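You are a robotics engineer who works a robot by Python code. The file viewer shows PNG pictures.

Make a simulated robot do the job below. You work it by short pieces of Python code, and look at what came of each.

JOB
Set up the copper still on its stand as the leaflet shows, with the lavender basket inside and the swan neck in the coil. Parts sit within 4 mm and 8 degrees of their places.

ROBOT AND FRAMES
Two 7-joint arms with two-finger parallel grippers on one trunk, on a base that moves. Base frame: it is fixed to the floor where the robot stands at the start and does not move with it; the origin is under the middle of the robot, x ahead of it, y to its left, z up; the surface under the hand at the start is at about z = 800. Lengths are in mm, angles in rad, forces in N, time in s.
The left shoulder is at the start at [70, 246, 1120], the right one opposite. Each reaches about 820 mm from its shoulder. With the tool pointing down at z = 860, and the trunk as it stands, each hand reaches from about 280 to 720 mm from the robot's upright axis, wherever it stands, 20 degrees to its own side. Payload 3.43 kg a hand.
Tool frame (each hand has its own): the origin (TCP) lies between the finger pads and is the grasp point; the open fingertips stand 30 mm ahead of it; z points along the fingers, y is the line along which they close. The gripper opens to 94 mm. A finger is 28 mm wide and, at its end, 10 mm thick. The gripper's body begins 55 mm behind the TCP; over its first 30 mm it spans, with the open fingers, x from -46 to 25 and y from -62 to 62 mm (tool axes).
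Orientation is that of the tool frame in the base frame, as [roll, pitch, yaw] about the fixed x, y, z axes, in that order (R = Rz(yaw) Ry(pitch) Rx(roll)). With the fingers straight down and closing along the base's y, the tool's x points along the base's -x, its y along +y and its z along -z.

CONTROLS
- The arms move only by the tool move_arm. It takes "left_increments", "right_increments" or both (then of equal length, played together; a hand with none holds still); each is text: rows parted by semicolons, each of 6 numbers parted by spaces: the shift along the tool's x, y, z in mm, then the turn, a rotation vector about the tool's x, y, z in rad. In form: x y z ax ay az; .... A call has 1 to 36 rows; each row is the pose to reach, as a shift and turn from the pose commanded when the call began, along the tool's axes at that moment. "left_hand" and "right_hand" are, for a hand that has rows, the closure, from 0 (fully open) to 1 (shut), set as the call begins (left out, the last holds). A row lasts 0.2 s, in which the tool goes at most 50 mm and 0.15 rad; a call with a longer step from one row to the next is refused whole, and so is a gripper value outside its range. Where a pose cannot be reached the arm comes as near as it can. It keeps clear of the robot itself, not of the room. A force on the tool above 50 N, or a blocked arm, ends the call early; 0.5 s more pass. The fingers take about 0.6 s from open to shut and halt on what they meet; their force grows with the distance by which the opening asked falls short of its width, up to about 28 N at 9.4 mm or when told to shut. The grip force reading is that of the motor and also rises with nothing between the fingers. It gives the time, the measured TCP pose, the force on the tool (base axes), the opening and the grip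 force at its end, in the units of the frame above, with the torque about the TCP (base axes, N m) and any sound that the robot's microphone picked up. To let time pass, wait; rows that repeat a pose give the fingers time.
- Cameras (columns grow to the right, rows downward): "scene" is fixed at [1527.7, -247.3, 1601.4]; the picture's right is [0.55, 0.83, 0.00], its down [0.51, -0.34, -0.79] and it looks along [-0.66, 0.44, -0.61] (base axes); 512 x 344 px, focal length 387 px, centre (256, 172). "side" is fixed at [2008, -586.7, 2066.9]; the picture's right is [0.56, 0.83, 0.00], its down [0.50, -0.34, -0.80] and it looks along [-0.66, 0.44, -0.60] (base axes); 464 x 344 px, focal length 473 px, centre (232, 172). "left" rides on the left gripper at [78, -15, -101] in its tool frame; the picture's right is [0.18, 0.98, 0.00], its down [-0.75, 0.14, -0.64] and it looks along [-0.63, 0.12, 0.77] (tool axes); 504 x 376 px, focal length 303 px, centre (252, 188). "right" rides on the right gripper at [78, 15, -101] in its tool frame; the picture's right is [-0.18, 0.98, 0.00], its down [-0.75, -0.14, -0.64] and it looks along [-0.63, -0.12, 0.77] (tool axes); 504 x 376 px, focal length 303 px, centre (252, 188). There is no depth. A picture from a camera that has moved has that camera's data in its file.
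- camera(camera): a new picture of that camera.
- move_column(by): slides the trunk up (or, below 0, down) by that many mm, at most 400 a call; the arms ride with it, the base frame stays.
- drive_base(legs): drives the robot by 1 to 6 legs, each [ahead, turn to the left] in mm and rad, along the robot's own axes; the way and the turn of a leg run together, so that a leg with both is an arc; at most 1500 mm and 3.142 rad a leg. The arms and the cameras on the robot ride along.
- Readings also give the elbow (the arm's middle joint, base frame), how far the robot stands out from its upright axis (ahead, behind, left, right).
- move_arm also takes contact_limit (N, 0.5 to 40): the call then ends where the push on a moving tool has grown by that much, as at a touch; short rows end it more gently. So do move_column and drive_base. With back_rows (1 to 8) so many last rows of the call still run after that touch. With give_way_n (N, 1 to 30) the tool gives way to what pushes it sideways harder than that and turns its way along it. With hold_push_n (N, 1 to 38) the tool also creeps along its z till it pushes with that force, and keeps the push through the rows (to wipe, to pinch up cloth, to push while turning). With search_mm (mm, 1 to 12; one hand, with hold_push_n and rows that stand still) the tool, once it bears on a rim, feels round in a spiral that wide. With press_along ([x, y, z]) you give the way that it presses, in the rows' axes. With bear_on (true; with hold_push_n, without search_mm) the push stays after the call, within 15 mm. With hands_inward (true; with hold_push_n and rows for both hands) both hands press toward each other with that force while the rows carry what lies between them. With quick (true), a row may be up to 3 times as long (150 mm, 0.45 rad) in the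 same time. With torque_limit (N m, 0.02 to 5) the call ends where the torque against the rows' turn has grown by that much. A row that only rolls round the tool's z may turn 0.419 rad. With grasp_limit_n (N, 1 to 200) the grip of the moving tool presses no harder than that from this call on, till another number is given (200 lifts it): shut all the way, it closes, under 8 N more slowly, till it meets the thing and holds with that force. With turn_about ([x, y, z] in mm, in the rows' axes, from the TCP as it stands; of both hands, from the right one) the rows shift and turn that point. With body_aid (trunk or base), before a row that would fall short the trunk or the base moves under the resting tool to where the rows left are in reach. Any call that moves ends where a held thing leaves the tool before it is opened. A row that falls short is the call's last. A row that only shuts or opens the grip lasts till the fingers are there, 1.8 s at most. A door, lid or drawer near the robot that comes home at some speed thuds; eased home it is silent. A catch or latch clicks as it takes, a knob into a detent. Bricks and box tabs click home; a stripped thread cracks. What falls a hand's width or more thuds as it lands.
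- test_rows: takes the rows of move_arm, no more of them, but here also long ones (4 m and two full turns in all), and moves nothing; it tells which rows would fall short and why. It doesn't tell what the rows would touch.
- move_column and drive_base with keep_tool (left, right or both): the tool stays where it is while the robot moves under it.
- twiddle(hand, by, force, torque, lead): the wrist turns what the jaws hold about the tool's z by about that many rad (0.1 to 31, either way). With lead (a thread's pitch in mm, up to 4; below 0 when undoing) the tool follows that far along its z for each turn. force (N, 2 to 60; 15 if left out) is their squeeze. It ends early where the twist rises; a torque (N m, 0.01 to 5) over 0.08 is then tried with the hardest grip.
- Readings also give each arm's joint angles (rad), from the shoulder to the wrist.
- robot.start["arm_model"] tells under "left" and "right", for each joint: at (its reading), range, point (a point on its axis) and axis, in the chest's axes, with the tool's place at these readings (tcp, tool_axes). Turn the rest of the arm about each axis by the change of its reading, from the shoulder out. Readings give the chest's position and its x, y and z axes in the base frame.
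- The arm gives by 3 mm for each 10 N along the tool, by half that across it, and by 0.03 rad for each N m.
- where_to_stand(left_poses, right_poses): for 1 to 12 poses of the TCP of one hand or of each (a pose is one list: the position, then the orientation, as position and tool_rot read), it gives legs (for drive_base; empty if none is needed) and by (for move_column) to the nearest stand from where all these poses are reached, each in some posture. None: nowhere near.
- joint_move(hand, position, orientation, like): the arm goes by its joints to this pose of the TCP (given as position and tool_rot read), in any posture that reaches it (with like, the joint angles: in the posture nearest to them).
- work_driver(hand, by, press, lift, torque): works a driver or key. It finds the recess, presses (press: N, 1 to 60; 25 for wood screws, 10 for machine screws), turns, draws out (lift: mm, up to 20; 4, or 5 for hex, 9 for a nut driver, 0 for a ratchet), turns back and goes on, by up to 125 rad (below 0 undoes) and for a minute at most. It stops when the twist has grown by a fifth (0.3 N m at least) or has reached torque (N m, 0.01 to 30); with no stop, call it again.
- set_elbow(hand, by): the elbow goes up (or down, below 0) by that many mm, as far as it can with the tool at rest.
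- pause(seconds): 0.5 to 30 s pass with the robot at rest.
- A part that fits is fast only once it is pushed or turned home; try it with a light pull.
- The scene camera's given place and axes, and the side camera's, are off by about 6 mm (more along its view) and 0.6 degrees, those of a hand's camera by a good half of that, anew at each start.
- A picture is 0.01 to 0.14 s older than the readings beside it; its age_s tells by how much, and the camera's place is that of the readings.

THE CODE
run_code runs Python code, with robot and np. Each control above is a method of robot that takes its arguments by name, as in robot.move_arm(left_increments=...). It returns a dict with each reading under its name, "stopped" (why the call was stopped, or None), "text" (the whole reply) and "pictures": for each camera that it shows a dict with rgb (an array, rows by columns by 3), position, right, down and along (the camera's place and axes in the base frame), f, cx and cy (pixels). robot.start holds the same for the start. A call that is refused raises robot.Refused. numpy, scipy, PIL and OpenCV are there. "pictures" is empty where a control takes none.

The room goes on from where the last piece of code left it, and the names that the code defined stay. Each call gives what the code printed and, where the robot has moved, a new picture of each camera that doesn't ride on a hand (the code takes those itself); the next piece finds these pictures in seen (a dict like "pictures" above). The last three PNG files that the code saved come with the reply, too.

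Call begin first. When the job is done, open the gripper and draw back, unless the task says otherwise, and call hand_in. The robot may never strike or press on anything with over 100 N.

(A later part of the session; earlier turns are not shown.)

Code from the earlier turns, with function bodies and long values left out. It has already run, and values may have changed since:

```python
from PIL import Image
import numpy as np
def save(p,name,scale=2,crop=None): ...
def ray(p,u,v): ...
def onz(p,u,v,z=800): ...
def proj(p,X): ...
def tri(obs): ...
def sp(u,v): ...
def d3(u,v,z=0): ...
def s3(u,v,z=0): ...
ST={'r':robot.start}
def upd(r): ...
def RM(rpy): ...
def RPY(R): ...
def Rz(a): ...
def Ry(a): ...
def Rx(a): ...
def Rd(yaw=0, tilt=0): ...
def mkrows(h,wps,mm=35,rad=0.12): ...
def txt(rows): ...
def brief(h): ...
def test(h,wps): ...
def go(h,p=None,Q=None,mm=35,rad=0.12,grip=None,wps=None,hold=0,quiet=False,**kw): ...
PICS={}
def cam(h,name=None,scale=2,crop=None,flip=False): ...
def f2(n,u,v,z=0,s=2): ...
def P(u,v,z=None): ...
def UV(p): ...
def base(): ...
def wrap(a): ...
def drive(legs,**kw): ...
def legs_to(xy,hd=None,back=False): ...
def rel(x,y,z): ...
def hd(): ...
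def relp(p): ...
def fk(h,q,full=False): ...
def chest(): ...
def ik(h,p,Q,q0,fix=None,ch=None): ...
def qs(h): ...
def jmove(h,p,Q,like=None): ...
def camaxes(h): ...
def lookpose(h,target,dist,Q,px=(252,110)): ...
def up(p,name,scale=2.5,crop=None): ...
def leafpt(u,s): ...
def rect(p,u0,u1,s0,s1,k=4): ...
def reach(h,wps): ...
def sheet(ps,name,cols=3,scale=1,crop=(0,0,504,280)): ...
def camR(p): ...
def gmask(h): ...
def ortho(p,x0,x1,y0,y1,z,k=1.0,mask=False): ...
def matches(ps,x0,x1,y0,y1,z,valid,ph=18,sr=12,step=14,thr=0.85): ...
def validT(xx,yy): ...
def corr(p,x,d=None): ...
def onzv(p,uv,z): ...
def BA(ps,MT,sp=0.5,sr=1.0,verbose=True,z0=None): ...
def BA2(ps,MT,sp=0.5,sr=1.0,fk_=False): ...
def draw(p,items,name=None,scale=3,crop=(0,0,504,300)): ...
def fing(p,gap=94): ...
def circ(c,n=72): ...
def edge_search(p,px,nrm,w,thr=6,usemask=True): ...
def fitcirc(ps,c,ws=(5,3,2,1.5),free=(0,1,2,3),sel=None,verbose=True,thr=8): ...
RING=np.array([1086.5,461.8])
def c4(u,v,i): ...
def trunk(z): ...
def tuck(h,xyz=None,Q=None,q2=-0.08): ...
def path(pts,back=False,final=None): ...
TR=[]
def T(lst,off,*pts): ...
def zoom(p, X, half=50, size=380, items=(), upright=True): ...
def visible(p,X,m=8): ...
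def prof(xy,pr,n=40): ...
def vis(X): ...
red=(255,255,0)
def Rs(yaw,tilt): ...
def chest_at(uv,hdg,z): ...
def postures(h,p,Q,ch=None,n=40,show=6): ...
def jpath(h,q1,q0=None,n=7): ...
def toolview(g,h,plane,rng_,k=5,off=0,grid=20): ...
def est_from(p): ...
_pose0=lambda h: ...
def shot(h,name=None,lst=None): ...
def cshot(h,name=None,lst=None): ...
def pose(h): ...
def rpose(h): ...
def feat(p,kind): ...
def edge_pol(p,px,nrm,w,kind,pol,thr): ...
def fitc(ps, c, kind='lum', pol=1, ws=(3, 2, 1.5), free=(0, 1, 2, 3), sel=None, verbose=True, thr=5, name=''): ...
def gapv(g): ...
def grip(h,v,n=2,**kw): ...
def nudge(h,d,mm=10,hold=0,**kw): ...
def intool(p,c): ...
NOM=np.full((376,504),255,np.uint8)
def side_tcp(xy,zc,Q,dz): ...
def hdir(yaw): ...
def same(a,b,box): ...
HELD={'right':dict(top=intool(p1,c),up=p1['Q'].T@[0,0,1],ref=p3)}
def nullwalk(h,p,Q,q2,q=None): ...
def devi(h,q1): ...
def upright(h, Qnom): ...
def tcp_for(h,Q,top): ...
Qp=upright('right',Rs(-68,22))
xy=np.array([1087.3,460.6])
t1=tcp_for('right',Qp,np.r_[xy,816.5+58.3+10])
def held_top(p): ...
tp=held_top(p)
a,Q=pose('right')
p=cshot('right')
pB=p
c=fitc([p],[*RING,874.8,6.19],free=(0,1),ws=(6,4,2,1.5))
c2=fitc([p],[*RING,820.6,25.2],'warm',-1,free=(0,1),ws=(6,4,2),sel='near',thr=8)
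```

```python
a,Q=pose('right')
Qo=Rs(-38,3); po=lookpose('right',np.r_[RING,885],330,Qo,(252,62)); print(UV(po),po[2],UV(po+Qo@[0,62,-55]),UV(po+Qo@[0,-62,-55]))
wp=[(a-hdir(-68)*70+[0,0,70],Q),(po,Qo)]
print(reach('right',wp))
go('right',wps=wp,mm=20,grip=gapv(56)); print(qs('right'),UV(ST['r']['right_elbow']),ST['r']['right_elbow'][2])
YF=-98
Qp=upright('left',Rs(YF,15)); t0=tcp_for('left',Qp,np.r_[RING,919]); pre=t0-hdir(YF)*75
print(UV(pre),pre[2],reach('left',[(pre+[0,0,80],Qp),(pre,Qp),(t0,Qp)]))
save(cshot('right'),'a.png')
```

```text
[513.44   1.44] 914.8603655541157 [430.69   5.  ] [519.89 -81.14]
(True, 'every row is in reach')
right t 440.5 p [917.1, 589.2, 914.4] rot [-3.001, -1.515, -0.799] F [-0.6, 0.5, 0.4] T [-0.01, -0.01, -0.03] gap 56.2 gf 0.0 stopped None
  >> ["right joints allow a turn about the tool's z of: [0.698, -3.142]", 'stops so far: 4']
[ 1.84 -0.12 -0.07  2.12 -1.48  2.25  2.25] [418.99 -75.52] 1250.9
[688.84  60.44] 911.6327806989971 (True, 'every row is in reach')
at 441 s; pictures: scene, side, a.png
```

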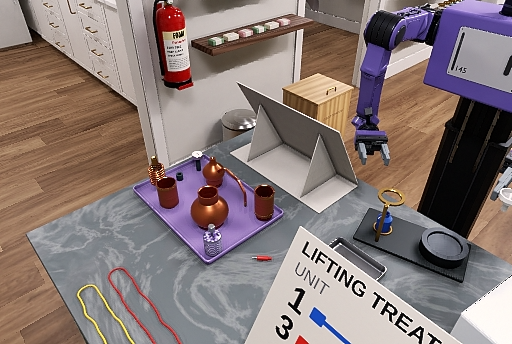

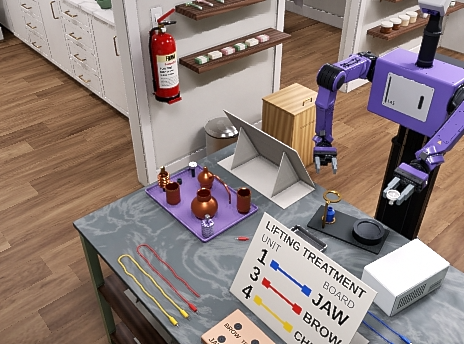

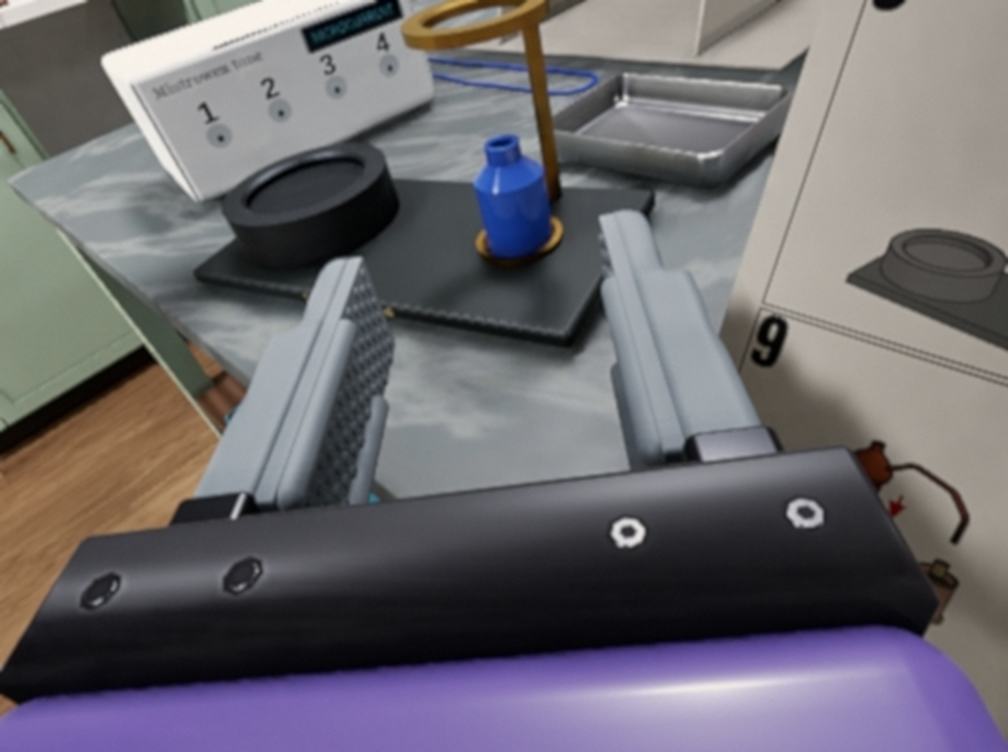

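```python
go('left',wps=[(pre+[0,0,100],Qp),(pre,Qp)],mm=20,hold=2); print(qs('left'),UV(ST['r']['left_elbow']),ST['r']['left_elbow'][2])
p=cshot('left'); p['mask']=NOM; pL1=p; pr=cshot('right'); pr['mask']=NOM
print(held_top(p),same(HELD['left']['ref'],p,(225,105,290,170)))
c=fitc([p],[*RING,874.8,6.19],free=(0,1),ws=(4,2,1.5)); cc=fitc([p,pB,pr],c,ws=(2,1.5),free=(0,1,2))
tp=held_top(p)
Image.fromarray(np.vstack([draw(p,[(circ(c,24),red)],None,4,(100,0,400,220)),draw(pr,[(circ(c,24),red),(circ([*tp,20],36),(255,0,0)),(circ([*tp[:2],tp[2]-40.5,5],16),(255,0,0))],None,4,(20,0,320,140))])).save('a.png')
```

```text
left t 444.6 p [1098.9, 555.1, 910.7] rot [-3.131, -1.308, -1.72] F [1.2, -0.1, 0.8] T [-0.01, -0.02, -0.01] gap 37.7 gf 14.3 stopped None
  >> ["left joints allow a turn about the tool's z of: [0.524, -2.443]", 'stops so far: 4']
[ 1.97 -0.15  0.35  2.05 -0.46  1.66  2.37] [825.12 -97.62] 1285.9
[1096.    535.61  919.27] (np.int64(0), np.int64(0), 0.55)
 circle [1085.48  460.99  874.8     6.19] n 39 med 0.23
 circle [1085.65  462.28  876.21    6.19] n 181 med 0.47
at 445 s; pictures: scene, side, a.png
```

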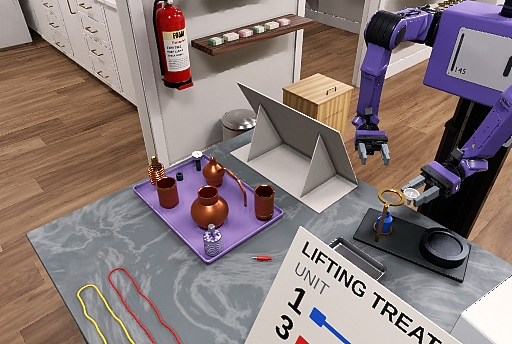

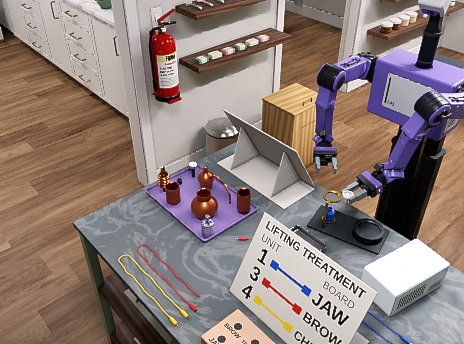

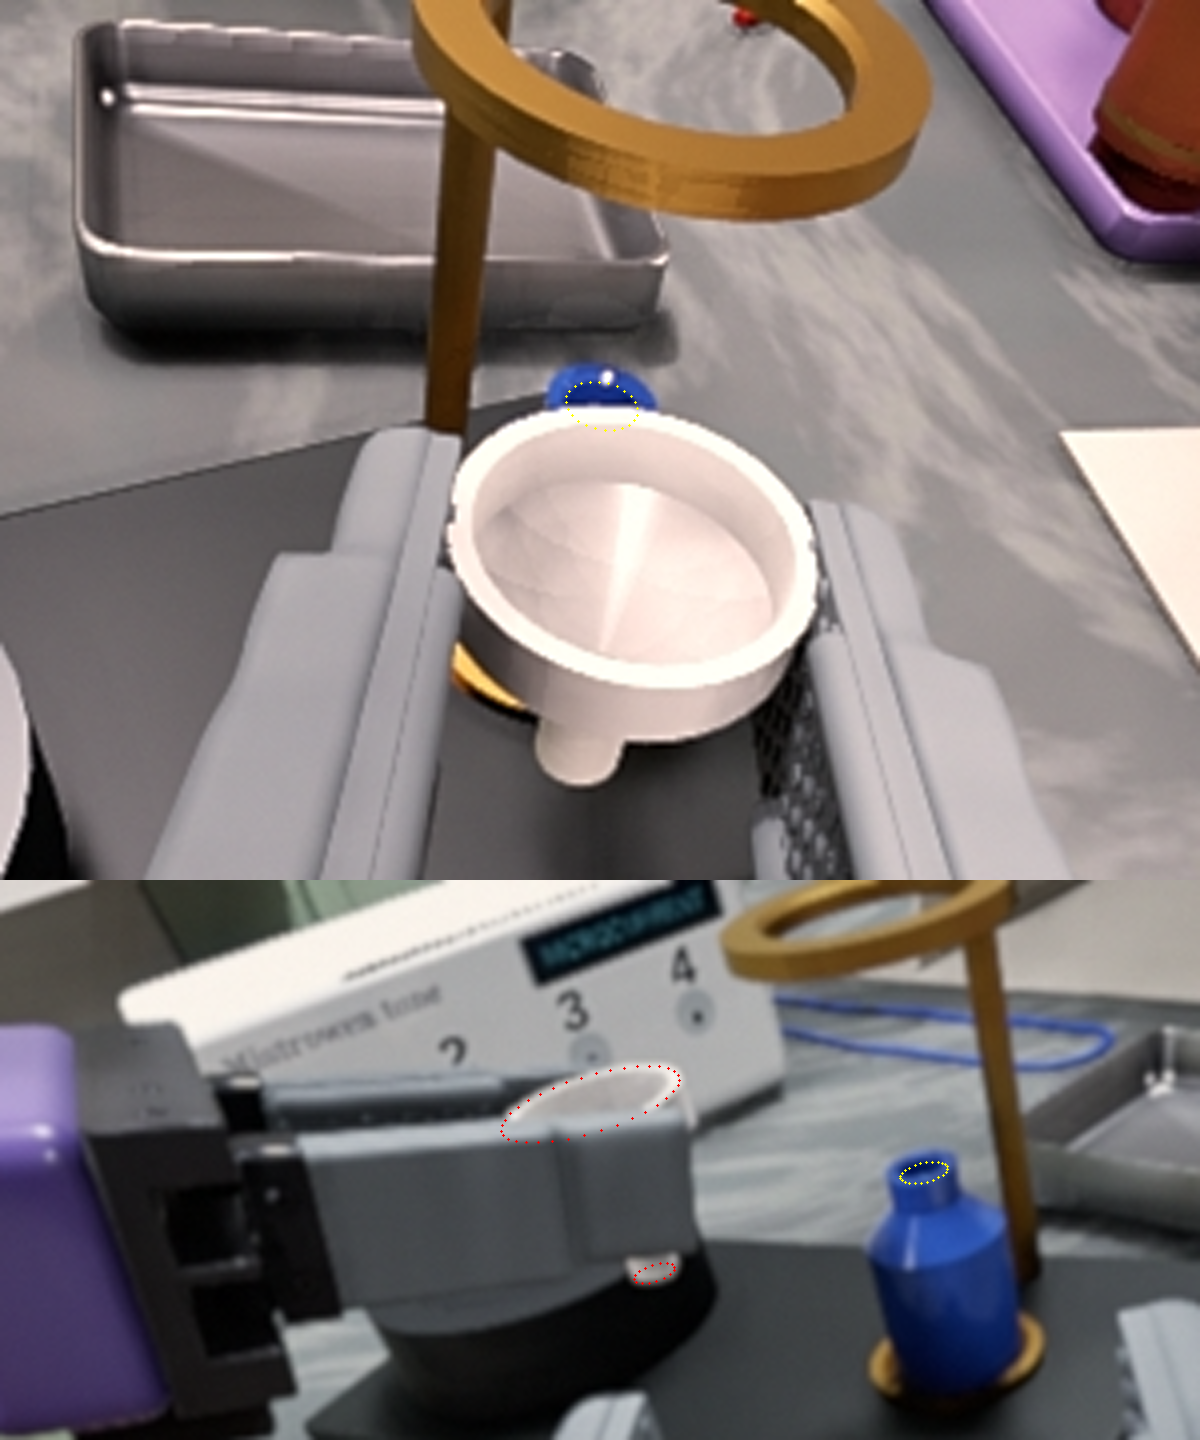

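```python
HB=np.array([1085.8,461.3,875.3])
def two(name='a.png',tipL=40.5):
    p=cshot('left'); pr=cshot('right'); p['mask']=NOM; pr['mask']=NOM; tp=held_top(p); print('held top',tp)
    it=[(circ([*HB,6.19],16),red),(circ([*tp[:2],tp[2]-tipL,5],12),(255,0,0))]
    A=zoom(p,HB+[0,0,5],30,500,it); B=zoom(pr,HB+[0,0,5],30,500,it); C=zoom(pr,HB+[0,0,30],60,500)
    sheet([A,B,C,zoom(p,HB+[0,0,5],30,500),zoom(pr,HB+[0,0,5],30,500),zoom(p,HB+[0,0,30],60,500)],name,3); return p,pr
t0=tcp_for('left',Qp,np.r_[HB[:2],919])
r=go('left',t0-hdir(YF)*12,Qp,mm=3,contact_limit=2.5)
p,pr=two()
```

```text
left t 449.4 p [1090.5, 494.1, 912.4] rot [3.133, -1.312, -1.711] F [0.4, 0.7, 0.2] T [0.01, -0.01, 0.0] gap 37.7 gf 13.9 stopped None
  >> ["left joints allow a turn about the tool's z of: [0.698, -2.618]", 'stops so far: 4']
held top [1087.67  473.99  919.37]
at 449 s; pictures: scene, side, a.png
```

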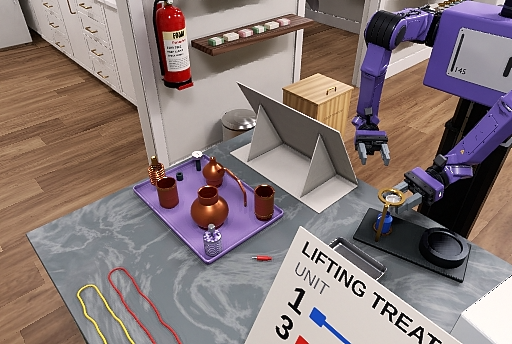

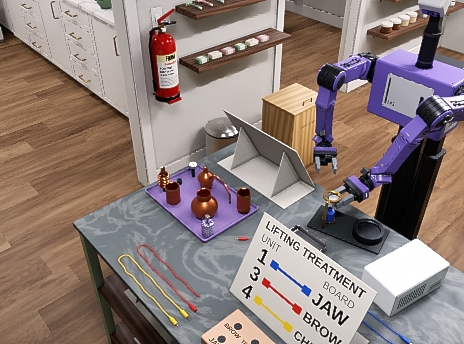

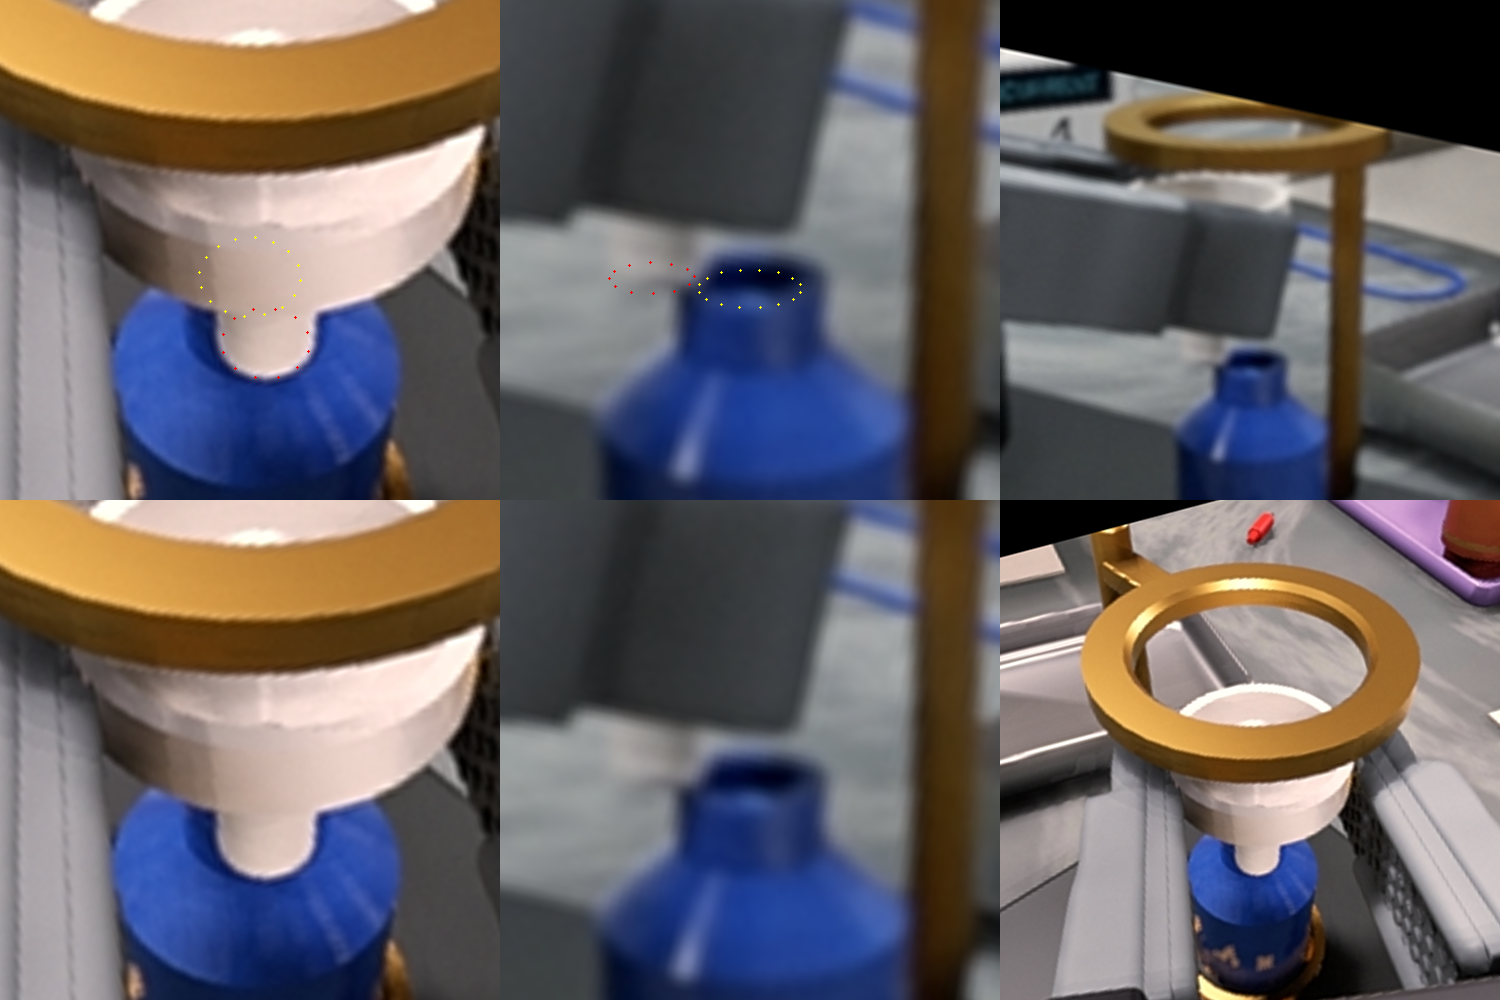

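```python
tp=held_top(p); d=np.r_[HB[:2]-tp[:2],0.5]+np.array([-0.4,0,0]); print(d)
r=nudge('left',d,mm=1.5,contact_limit=2.5)
p,pr=two()
```

```text
[ -2.27 -12.69   0.5 ]
left t 451.6 p [1088.9, 480.5, 912.6] rot [3.137, -1.314, -1.714] F [0.4, 0.3, 0.3] T [0.02, 0.02, 0.02] gap 37.7 gf 13.9 stopped None
  >> ["left joints allow a turn about the tool's z of: [0.698, -2.618]", 'stops so far: 4']
held top [1085.14  461.29  919.94]
at 452 s; pictures: scene, side, a.png
```

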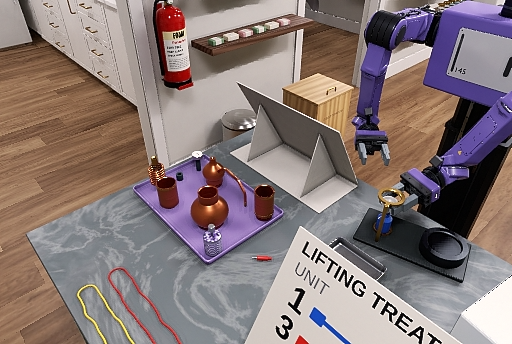

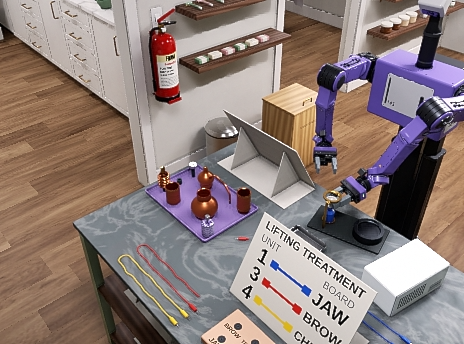

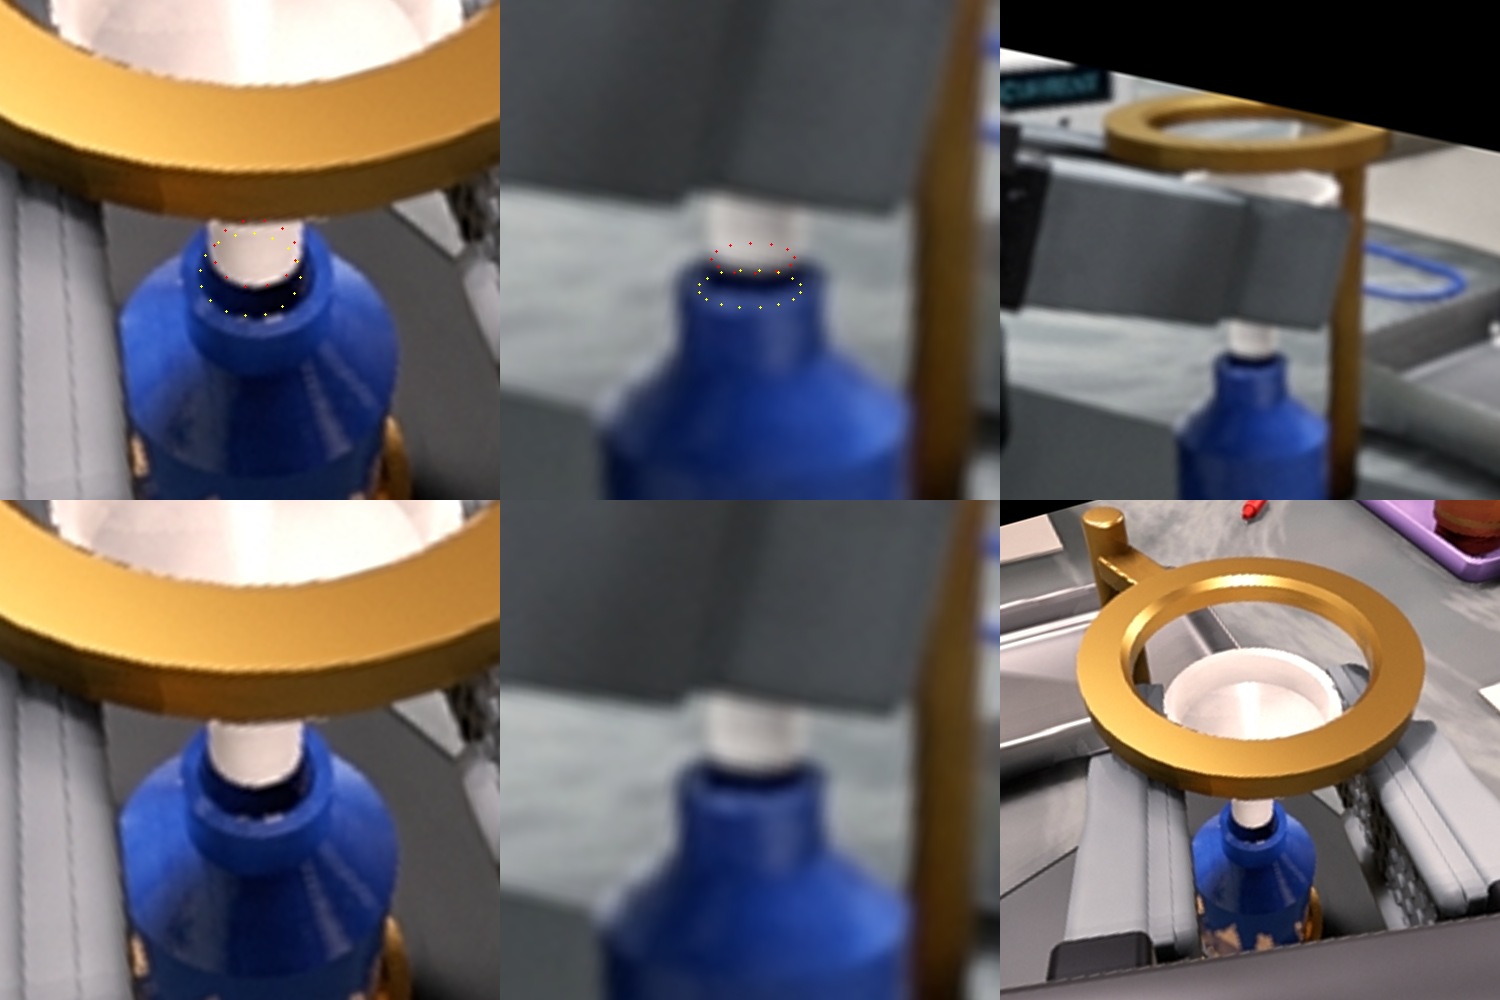

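```python
r=nudge('left',[0,0.3,-27],mm=1.0,contact_limit=2.5)
p,pr=two()
```

```text
left t 457.0 p [1088.3, 481.4, 892.5] rot [3.135, -1.315, -1.713] F [0.2, -0.5, 0.6] T [0.0, 0.01, 0.01] gap 37.7 gf 13.9 stopped stopped in row 25 (left hand): the force on the tool changed by as much as was asked; the commanded pose now lies on the row's line, as far along as the tool got
  >> ["left joints allow a turn about the tool's z of: [0.698, -2.443]", 'stops so far: 4', "stopped in row 25 (left hand): the force on the tool changed by as much as was asked; the commanded pose now lies on the row's line, as far along as the tool got"]
held top [1086.23  461.93  899.92]
at 457 s; pictures: scene, side, a.png
```

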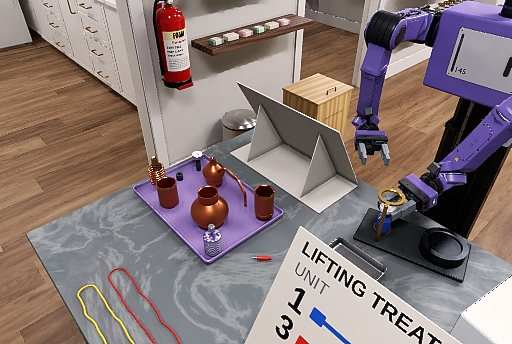

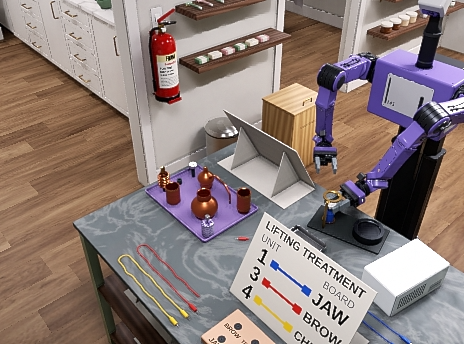

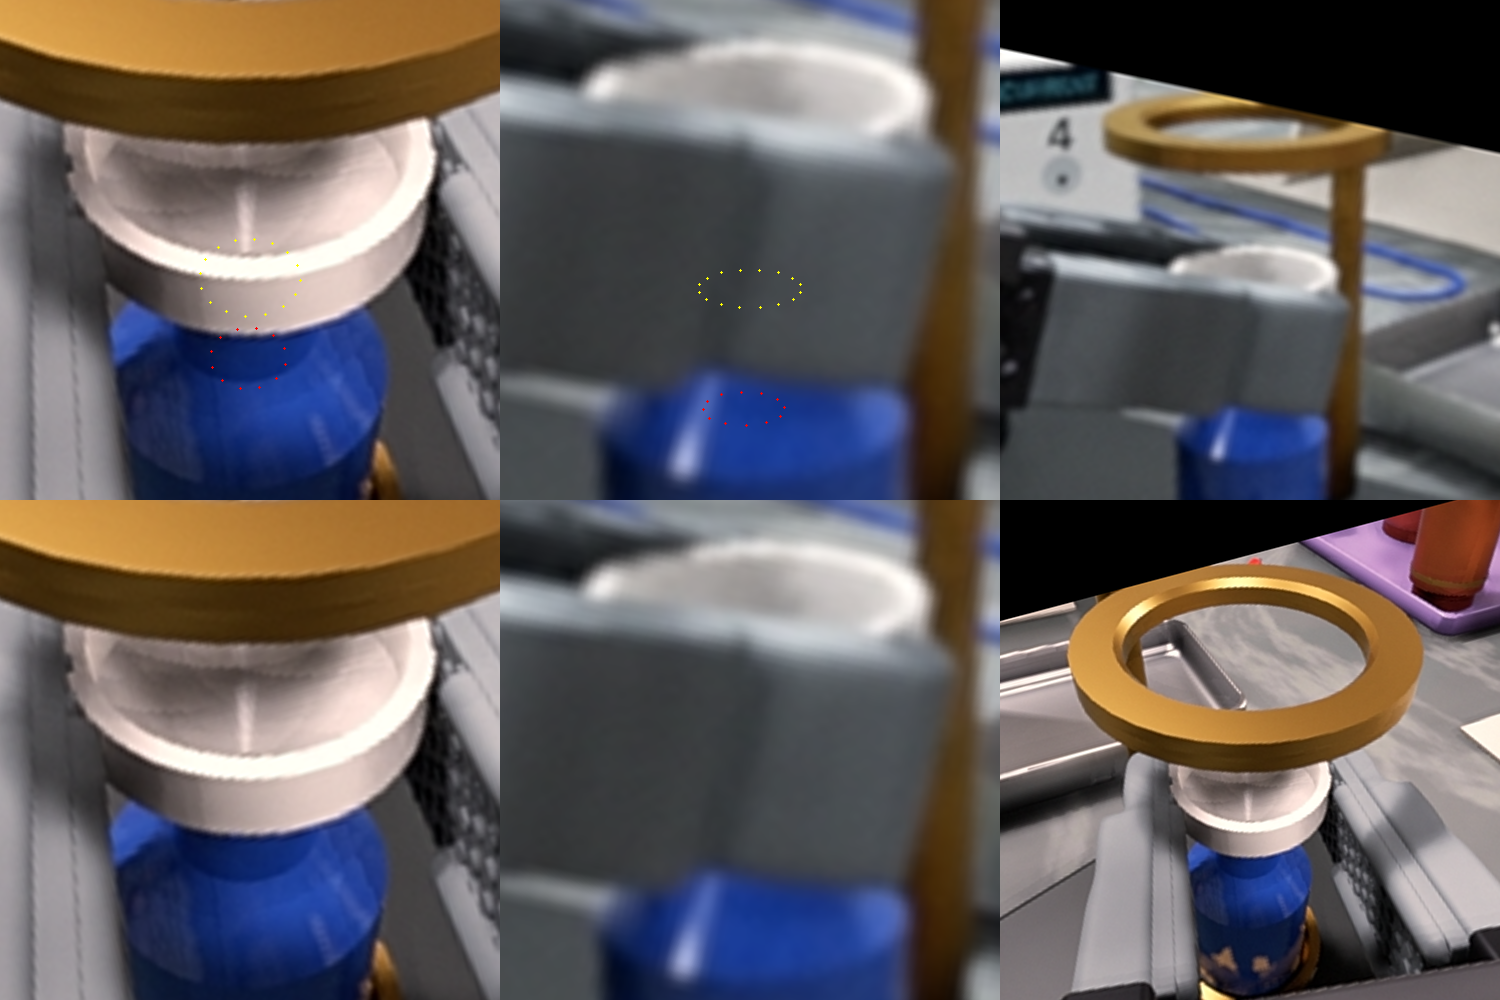

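```python
grip('left',gapv(56),n=5)
a,Q=pose('left'); go('left',a-hdir(YF)*70+[0,0,3],Q,mm=7,hold=2)
p=cshot('left'); pr=cshot('right'); p['mask']=NOM; pr['mask']=NOM
c=fitc([p,pr],[1086,461.5,900,20.4],'lum',-1,sel='far',free=(0,1,2),ws=(3,2,1.5))
sheet([zoom(p,HB+[0,0,5],70,700,[(circ(c,36),(255,0,0))]),zoom(pr,HB+[0,0,5],70,700,[(circ(c,36),(255,0,0))])],'a.png',2)
```

```text
left t 458.4 p [1088.3, 481.2, 892.4] rot [3.135, -1.313, -1.713] F [0.1, -0.1, 0.3] T [-0.03, 0.0, 0.01] gap 55.6 gf 0.1 stopped None
  >> ["left joints allow a turn about the tool's z of: [0.698, -2.443]", 'stops so far: 4']
left t 461.3 p [1097.8, 549.9, 895.0] rot [3.138, -1.313, -1.714] F [-1.2, -0.2, 0.3] T [0.0, -0.02, -0.01] gap 55.6 gf 0.0 stopped None
  >> ["left joints allow a turn about the tool's z of: [0.524, -2.443]", 'stops so far: 4']
 circle [1086.31  460.95  898.92   20.4 ] n 81 med 0.48
at 461 s; pictures: scene, side, a.png
```

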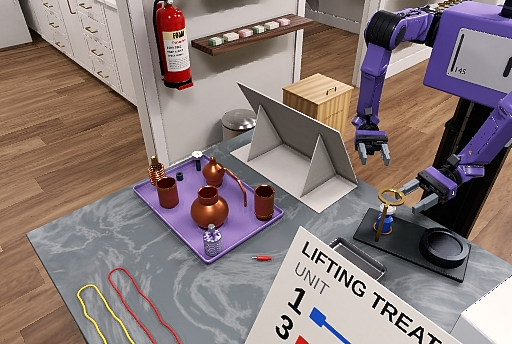

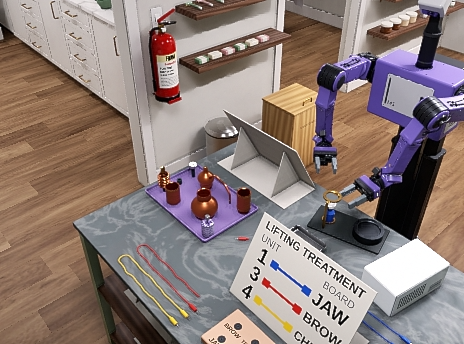

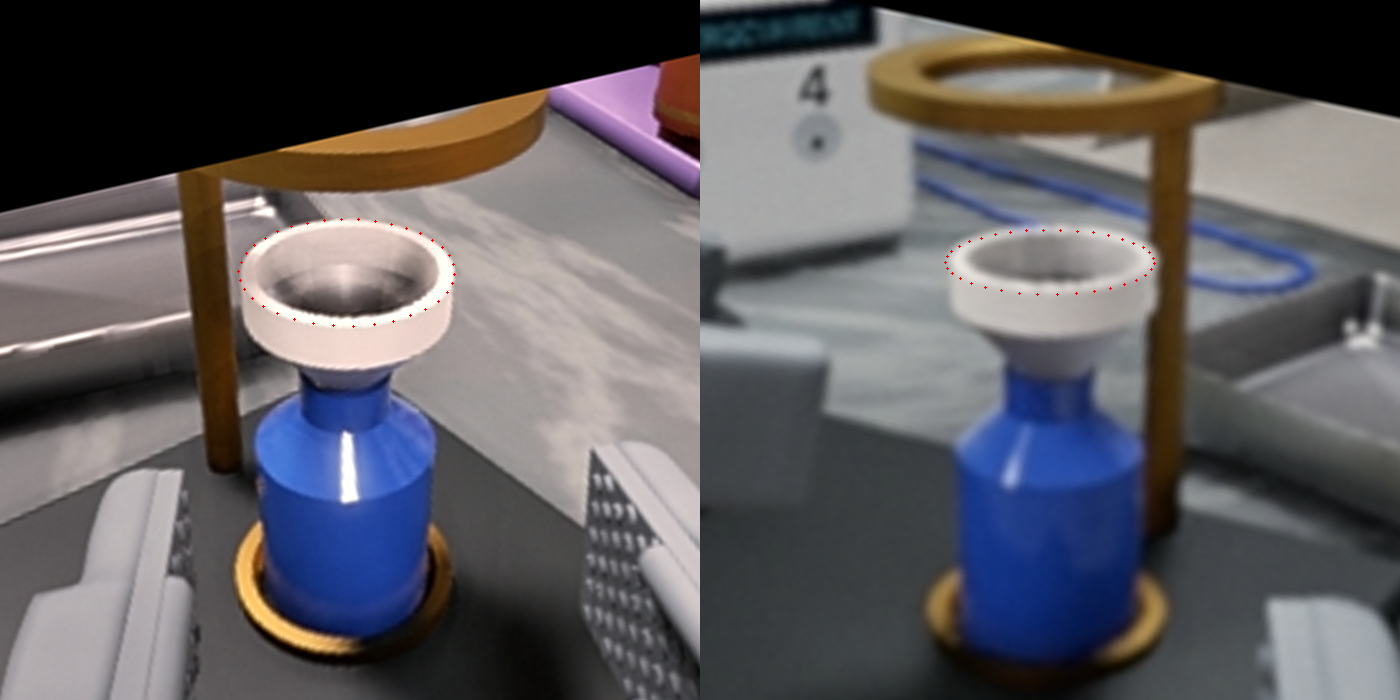

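```python
a,Q=pose('left'); go('left',wps=[(a-hdir(YF)*40+[0,0,30],Q),(rel(620,230,1150),Rs(hd(),10))],mm=25,grip=0)
a,Q=pose('right'); go('right',wps=[(a-hdir(-60)*30+[20,0,60],Q),(a-hdir(-60)*30+[20,0,250],Rs(-60,10)),(rel(620,-230,1200),Rs(hd(),10))],mm=25)
trunk(1250)
QD=np.array([2.81,-0.066,0.164,1.696,0.374,-1.306,0.534])
for h,y in (('left',170),('right',-170)):
    q,e=ik(h,rel(500,y,1200),Rd(hd()),QD); print(h,qs(h),q,e); jpath(h,q,n=5)
```

```text
left t 465.2 p [1295.8, 466.4, 1150.1] rot [3.134, -1.391, -1.393] F [0.6, 0.5, 0.0] T [0.04, 0.01, 0.0] gap 93.6 gf 0.0 stopped None
  >> ["left joints allow a turn about the tool's z of: [1.396, -2.443]", 'stops so far: 4']
right t 467.0 p [923.6, 612.9, 1020.1] rot [-2.982, -1.485, -0.911] F [1.3, 0.3, -0.1] T [-0.03, 0.03, 0.02] gap 56.2 gf 0.1 stopped None
  >> ['right hand out of reach, approached as far as the arm can: row 6 (row 6: joint 4 at its end (1 is at the shoulder); short by 25.0 mm and 0.052 rad)', "right joints allow a turn about the tool's z of: [0.698, -0.873]", 'stops so far: 4']
chest [966.2, 1038.0, 1248.5]
left [ 2.64  0.32  0.21  2.1  -0.13  0.99  2.42] [ 2.82 -0.06  0.16  1.7   0.38 -1.31  0.54] 3.955840928359461e-06
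0.00 tcp rel [ 620.56  229.47 1197.55] uv [868.77 176.91] z-axis [ 0.98  0.01 -0.18] elbow z 1477.0
0.25 tcp rel [ 623.01  188.58 1177.01] uv [827.96 180.43] z-axis [ 0.87 -0.17 -0.47] elbow z 1490.0
0.50 tcp rel [ 597.93  165.12 1164.23] uv [803.85 155.97] z-axis [ 0.63 -0.23 -0.74] elbow z 1500.0
0.75 tcp rel [ 553.18  159.58 1169.84] uv [797.14 111.38] z-axis [ 0.32 -0.17 -0.93] elbow z 1508.0
1.00 tcp rel [ 499.99  170.   1200.  ] uv [806.16  57.94] z-axis [ 0. -0. -1.] elbow z 1513.0
right [ 2.29 -0.1   0.06  2.51 -1.25  2.09  2.35] [ 2.82 -0.06  0.16  1.7   0.37 -1.31  0.53] 6.683690945555093e-06
0.00 tcp rel [ 414.43 -112.21 1067.88] uv [521.81 -20.2 ] z-axis [ 0.79  0.6  -0.08] elbow z 1416.0
0.25 tcp rel [ 493.37 -115.67 1038.14] uv [520.43  58.8 ] z-axis [ 0.75  0.51 -0.41] elbow z 1446.0
0.50 tcp rel [ 551.55 -159.63 1045.88] uv [478.  118.1] z-axis [ 0.67  0.2  -0.72] elbow z 1472.0
0.75 tcp rel [ 549.99 -183.29 1100.62] uv [454.31 117.17] z-axis [ 0.38 -0.   -0.93] elbow z 1495.0
1.00 tcp rel [ 499.99 -170.   1200.  ] uv [466.29  66.84] z-axis [ 0. -0. -1.] elbow z 1513.0
at 468 s; pictures: scene, side
```

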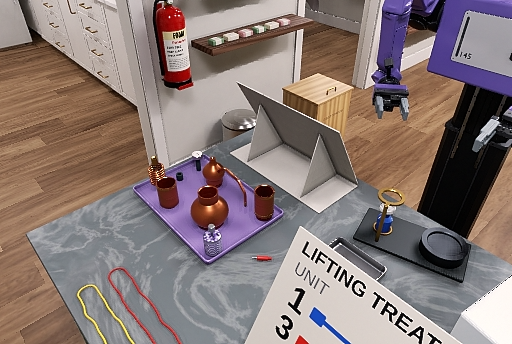

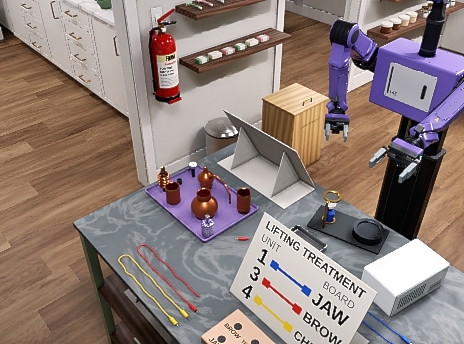

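```python
wp=[(rel(500,-100,1150),Rs(hd()+15,10)),(rel(620,-170,1220),Rs(hd(),10))]
ok,t=reach('right',wp); print(t)
if ok:
    go('right',wps=wp,mm=25,grip=0)
    q,e=ik('right',rel(500,-170,1200),Rd(hd()),QD); jpath('right',q,n=5)
```

```text
right hand would fall short: row 1 (row 1: joint 4 at its end (1 is at the shoulder); short by 49.0 mm and 0.175 rad; another posture of the arm reaches the last pose; with body_aid the robot looks for a place from which the rows are in reach)
at 468 s; pictures: scene, side
```

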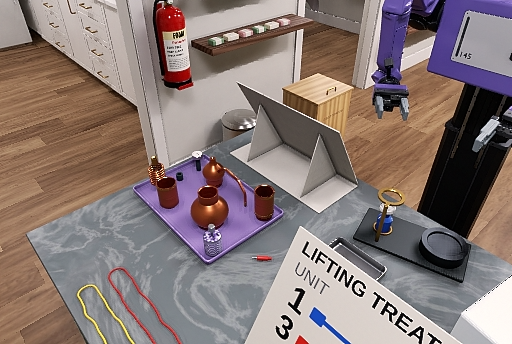

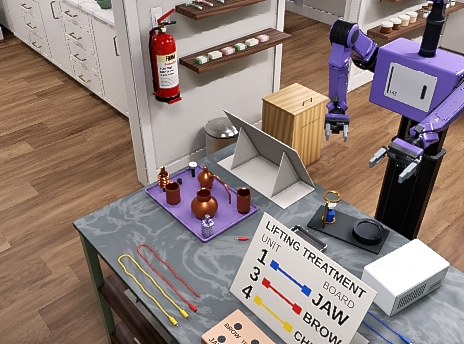

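```python
a,Q=pose('right'); print(relp(a),Q[:,2])
wp=[(rel(520,-20,1085),Q),(rel(600,-60,1170),Rs(hd()+20,10)),(rel(620,-170,1220),Rs(hd(),10))]
ok,t=reach('right',wp); print(t,[UV(w[0]) for w in wp])
if ok:
    go('right',wps=wp,mm=25,grip=0)
    q,e=ik('right',rel(500,-170,1200),Rd(hd()),QD); jpath('right',q,n=5)
```

```text
[ 414.08 -111.72 1068.68] [ 0.73 -0.68 -0.08]
every row is in reach [array([616.76,  82.91]), array([578.86, 163.93]), array([469.42, 186.8 ])]
right t 472.1 p [898.1, 402.3, 1220.8] rot [-3.126, -1.397, -1.422] F [-0.2, -0.6, 0.1] T [-0.02, 0.04, 0.03] gap 94.2 gf 0.0 stopped None
  >> ["right joints allow a turn about the tool's z of: [2.618, -0.873]", 'stops so far: 4']
0.00 tcp rel [ 618.51 -171.49 1222.02] uv [467.89 185.36] z-axis [ 0.99 -0.   -0.17] elbow z 1497.0
0.25 tcp rel [ 619.4  -140.35 1194.6 ] uv [499.05 185.42] z-axis [ 0.87  0.17 -0.47] elbow z 1502.0
0.50 tcp rel [ 594.12 -129.39 1175.23] uv [509.34 159.87] z-axis [ 0.63  0.23 -0.74] elbow z 1506.0
0.75 tcp rel [ 550.64 -140.04 1174.64] uv [497.56 116.68] z-axis [ 0.32  0.17 -0.93] elbow z 1510.0
1.00 tcp rel [ 499.99 -169.99 1200.01] uv [466.29  66.84] z-axis [ 0. -0. -1.] elbow z 1513.0
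at 472 s; pictures: scene, side
```

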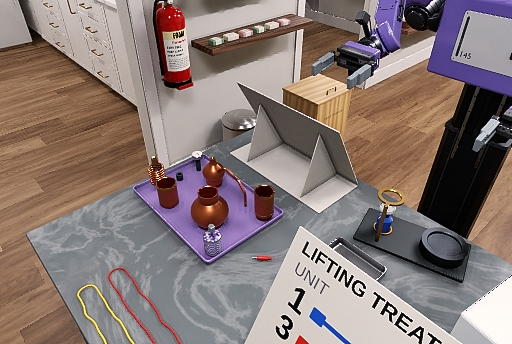

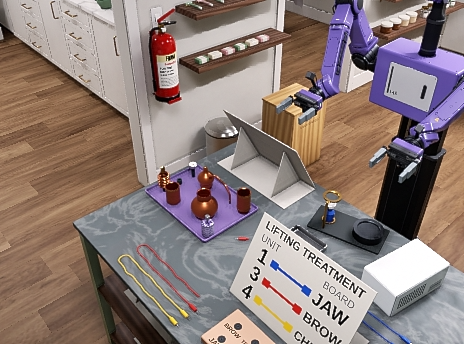

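```python
for h,y in (('right',-170),('left',170)):
    q,e=ik(h,rel(500,y,1200),Rd(hd()),QD); jmove(h,rel(500,y,1200),Rd(hd()),q)
BACK=[(-105,-372),(-255,-225),(-318,-130),(-345,15)]
if ST['r']['stands out'][2]<320: path(BACK+[(-360,600)],back=True,final=8)
```

```text
right t 475.3 p [879.4, 519.5, 1200.0] rot [3.14, -0.001, 1.736] F [0.0, 0.2, -0.1] T [-0.01, 0.02, 0.02] gap 94.2 gf 0.0 stopped None
  >> ['stops so far: 4']
[2.813, -0.054, 0.166, 1.702, 0.361, -1.306, 0.545] [ 195.85 -225.62 1513.3 ] [651.0, 272.0, 397.0, 309.0]
left t 478.5 p [1215.3, 575.6, 1200.2] rot [-3.14, 0.001, 1.738] F [-0.4, -0.3, -0.2] T [0.0, -0.02, 0.0] gap 93.6 gf 0.1 stopped None
  >> ['stops so far: 4']
[2.813, -0.058, 0.171, 1.702, 0.361, -1.304, 0.546] [ 191.82  226.55 1509.2 ] [556.0, 272.0, 309.0, 309.0]
base [ 965.  1040.7] uv [ 623.06 -438.25] hd 12.4 out [556.0, 272.0, 309.0, 309.0] stopped None ['stops so far: 4']
base [249.8 864.2] uv [-109.75 -363.01] hd 13.9 out [558.0, 272.0, 309.0, 309.0] stopped None ['stops so far: 4']
base [247.  867.8] uv [-112.02 -366.96] hd 51.7 out [557.0, 272.0, 309.0, 309.0] stopped None ['stops so far: 4']
base [126.1 701.5] uv [-254.89 -219.11] hd 53.2 out [558.0, 272.0, 309.0, 309.0] stopped None ['stops so far: 4']
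base [ 77.2 604.3] uv [-316.84 -129.66] hd 63.0 out [558.0, 272.0, 309.0, 309.0] stopped None ['stops so far: 4']
base [ 69.2 459.7] uv [-344.89   12.42] hd 87.2 out [554.0, 272.0, 309.0, 309.0] stopped None ['stops so far: 4']
base [ 136.5 -115.1] uv [-358.24  590.99] hd 7.1 out [557.0, 272.0, 309.0, 309.0] stopped None ['stops so far: 4']
at 507 s; pictures: scene, side
```

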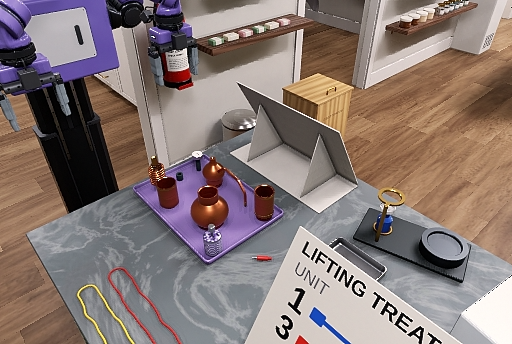

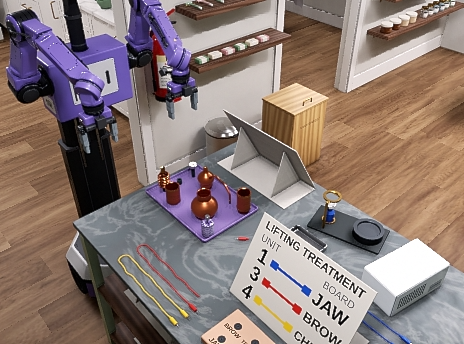

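```python
go('right',rel(480,-300,1200),Rd(hd()),quiet=True)
trunk(1200)
TC2=[]
for u,v,z,yaw,tilt in [(130,500,1010,8,-20),(100,470,990,-30,-5),(40,440,960,-45,25),(190,500,1000,-10,-15),(30,560,980,35,20),(0,510,940,8,35)]:
    pp,Q=P(u,v,z),Rd(yaw,tilt); ok,t=reach('left',[(pp+[0,0,0],Q)])
    if z<970: pp=pp-hdir(yaw)*40; ok,t=reach('left',[(pp+[0,0,40],Q),(pp,Q)])
    print(u,v,z,ok or t[:120])
    if ok: go('left',wps=[(np.r_[pp[:2],max(pp[2],990)],Q),(pp,Q)],quiet=True,hold=2); cshot('left',None,TC2); 
    if ok and z<970: nudge('left',[0,0,50],mm=25,quiet=True)
ims=[zoom(p,[566,19.6,880],65,380) for p in TC2]+[zoom(TC2[3],[650,17.4,850],50,380)]
lf=rect(PICS['leaf125_55'],90,118,34,62,380/28)[:380,:380]
sheet(ims+[lf],'a.png',4)
```

```text
chest [134.9, -120.4, 1199.2]
130 500 1010 True
100 470 990 True
40 440 960 True
190 500 1000 True
30 560 980 True
0 510 940 left hand would fall short: row 3, 4 (row 3: joint 4 at its end (1 is at the shoulder); short by 21.0 mm and 0.122 rad;
at 522 s; pictures: scene, side, a.png
```

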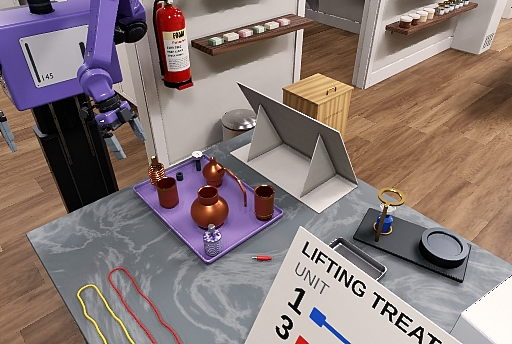

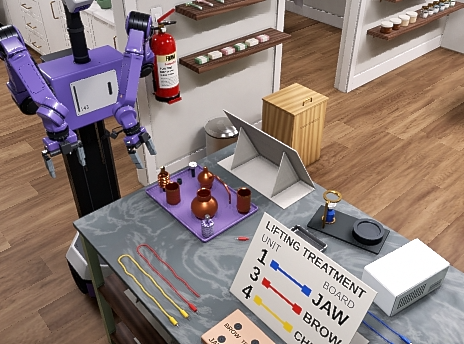

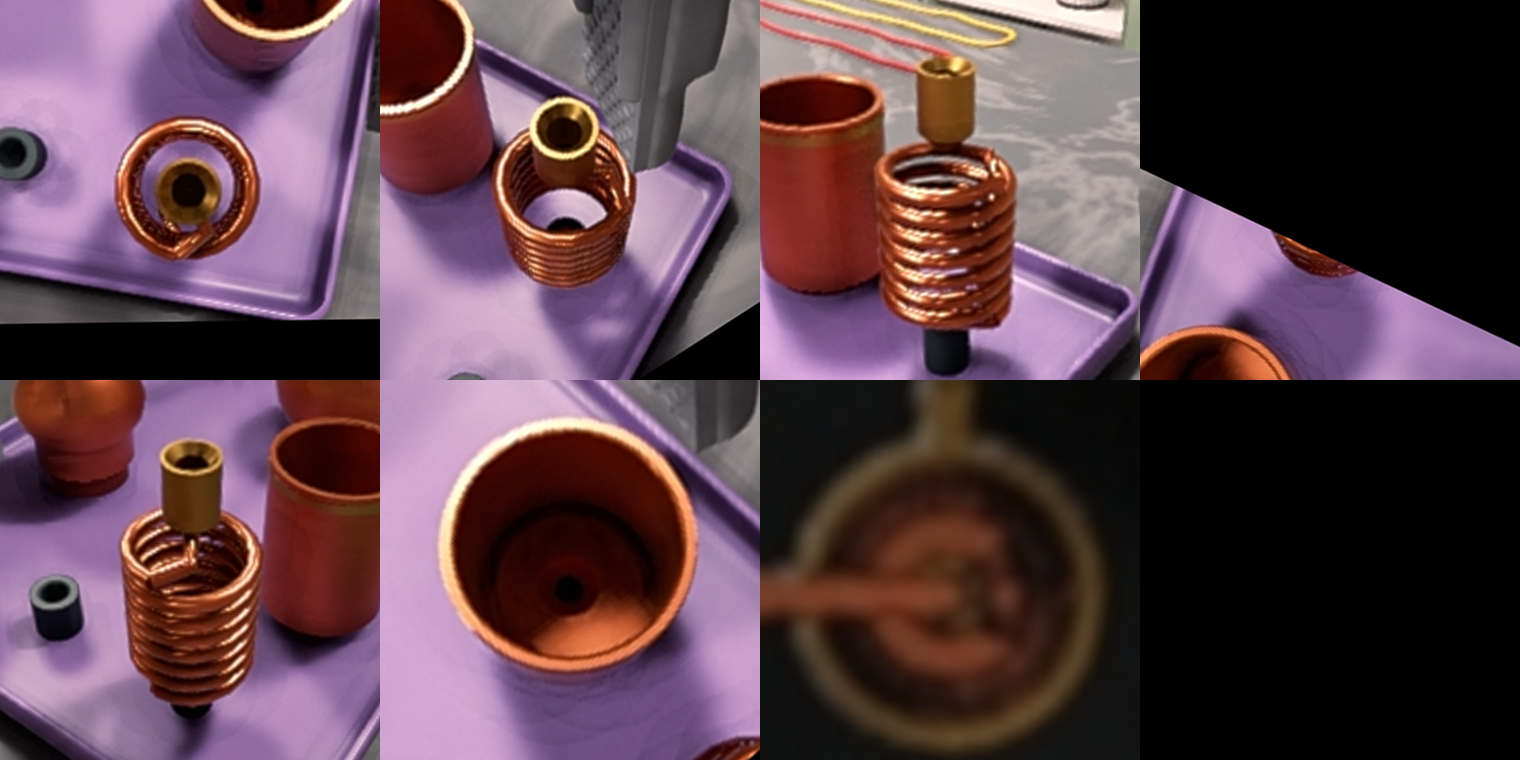

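```python
vs_=[TC2[i] for i in (0,1,2,4)]
so=fitc(vs_,[565.6,19.7,928,10],'warm',-1,sel='far',name='socket top',ws=(3,2,1.5))
sb=fitc([TC2[2],TC2[4]],[*so[:2],902,10],'green',-1,sel='near',free=(2,),name='socket bottom',ws=(4,2,1.5))
pg=fitc([TC2[2],TC2[4],pA_] if False else [TC2[2],TC2[4]],[*so[:2],805,8.5],'lum',1,sel='near',free=(0,1,3),name='peg',ws=(4,2,1.5))
cv_=[TC2[3],TC2[1],TC2[2],TC2[4],TR[4],TR[5],TR[6]]
ci=fitc(cv_,[650,17.4,886.5,26],name='cup in',ws=(2,1.5)); co=fitc(cv_,[650,17.4,886.5,29.5],'warm',-1,sel='far',name='cup out',ws=(2,1.5))
ch=fitc([TC2[3],TR[4]],[*ci[:2],812,4.5],'warm',1,free=(2,3),name='cup hole',ws=(4,3,2,1.5),thr=2)
g=(0,255,0)
sheet([zoom(p,[566,19.6,868],72,500,[(circ(so,20),g),(circ(sb,20),g),(circ(pg,20),g)]+[(circ([*so[:2],z,22.5],30),g) for z in (835,885)]) for p in (TC2[2],TC2[4])]+[zoom(TC2[3],[650,17.4,850],45,500,[(circ(c,30),g) for c in (ci,co,ch)])]+[zoom(p,[650,17.4,845],60,500,[(circ(c,30),g) for c in (ci,co,[*ci[:2],805,23],[*ci[:2],812,29.5])]) for p in (TC2[2],TC2[4],TR[5])],'a.png',3)
```

```text
socket top circle [567.36  20.49 924.79   9.68] n 135 med 0.27
socket bottom circle [567.36  20.49 903.07  10.  ] n 37 med 0.61
peg circle [567.01  20.49 805.     9.53] n 77 med 0.39
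cup in circle [651.07  17.1  885.96  26.39] n 498 med 0.4
cup out circle [650.62  17.   886.7   29.04] n 241 med 0.36
cup hole circle [651.07  17.1  806.99   4.24] n 129 med 0.22
at 522 s; pictures: a.png
```

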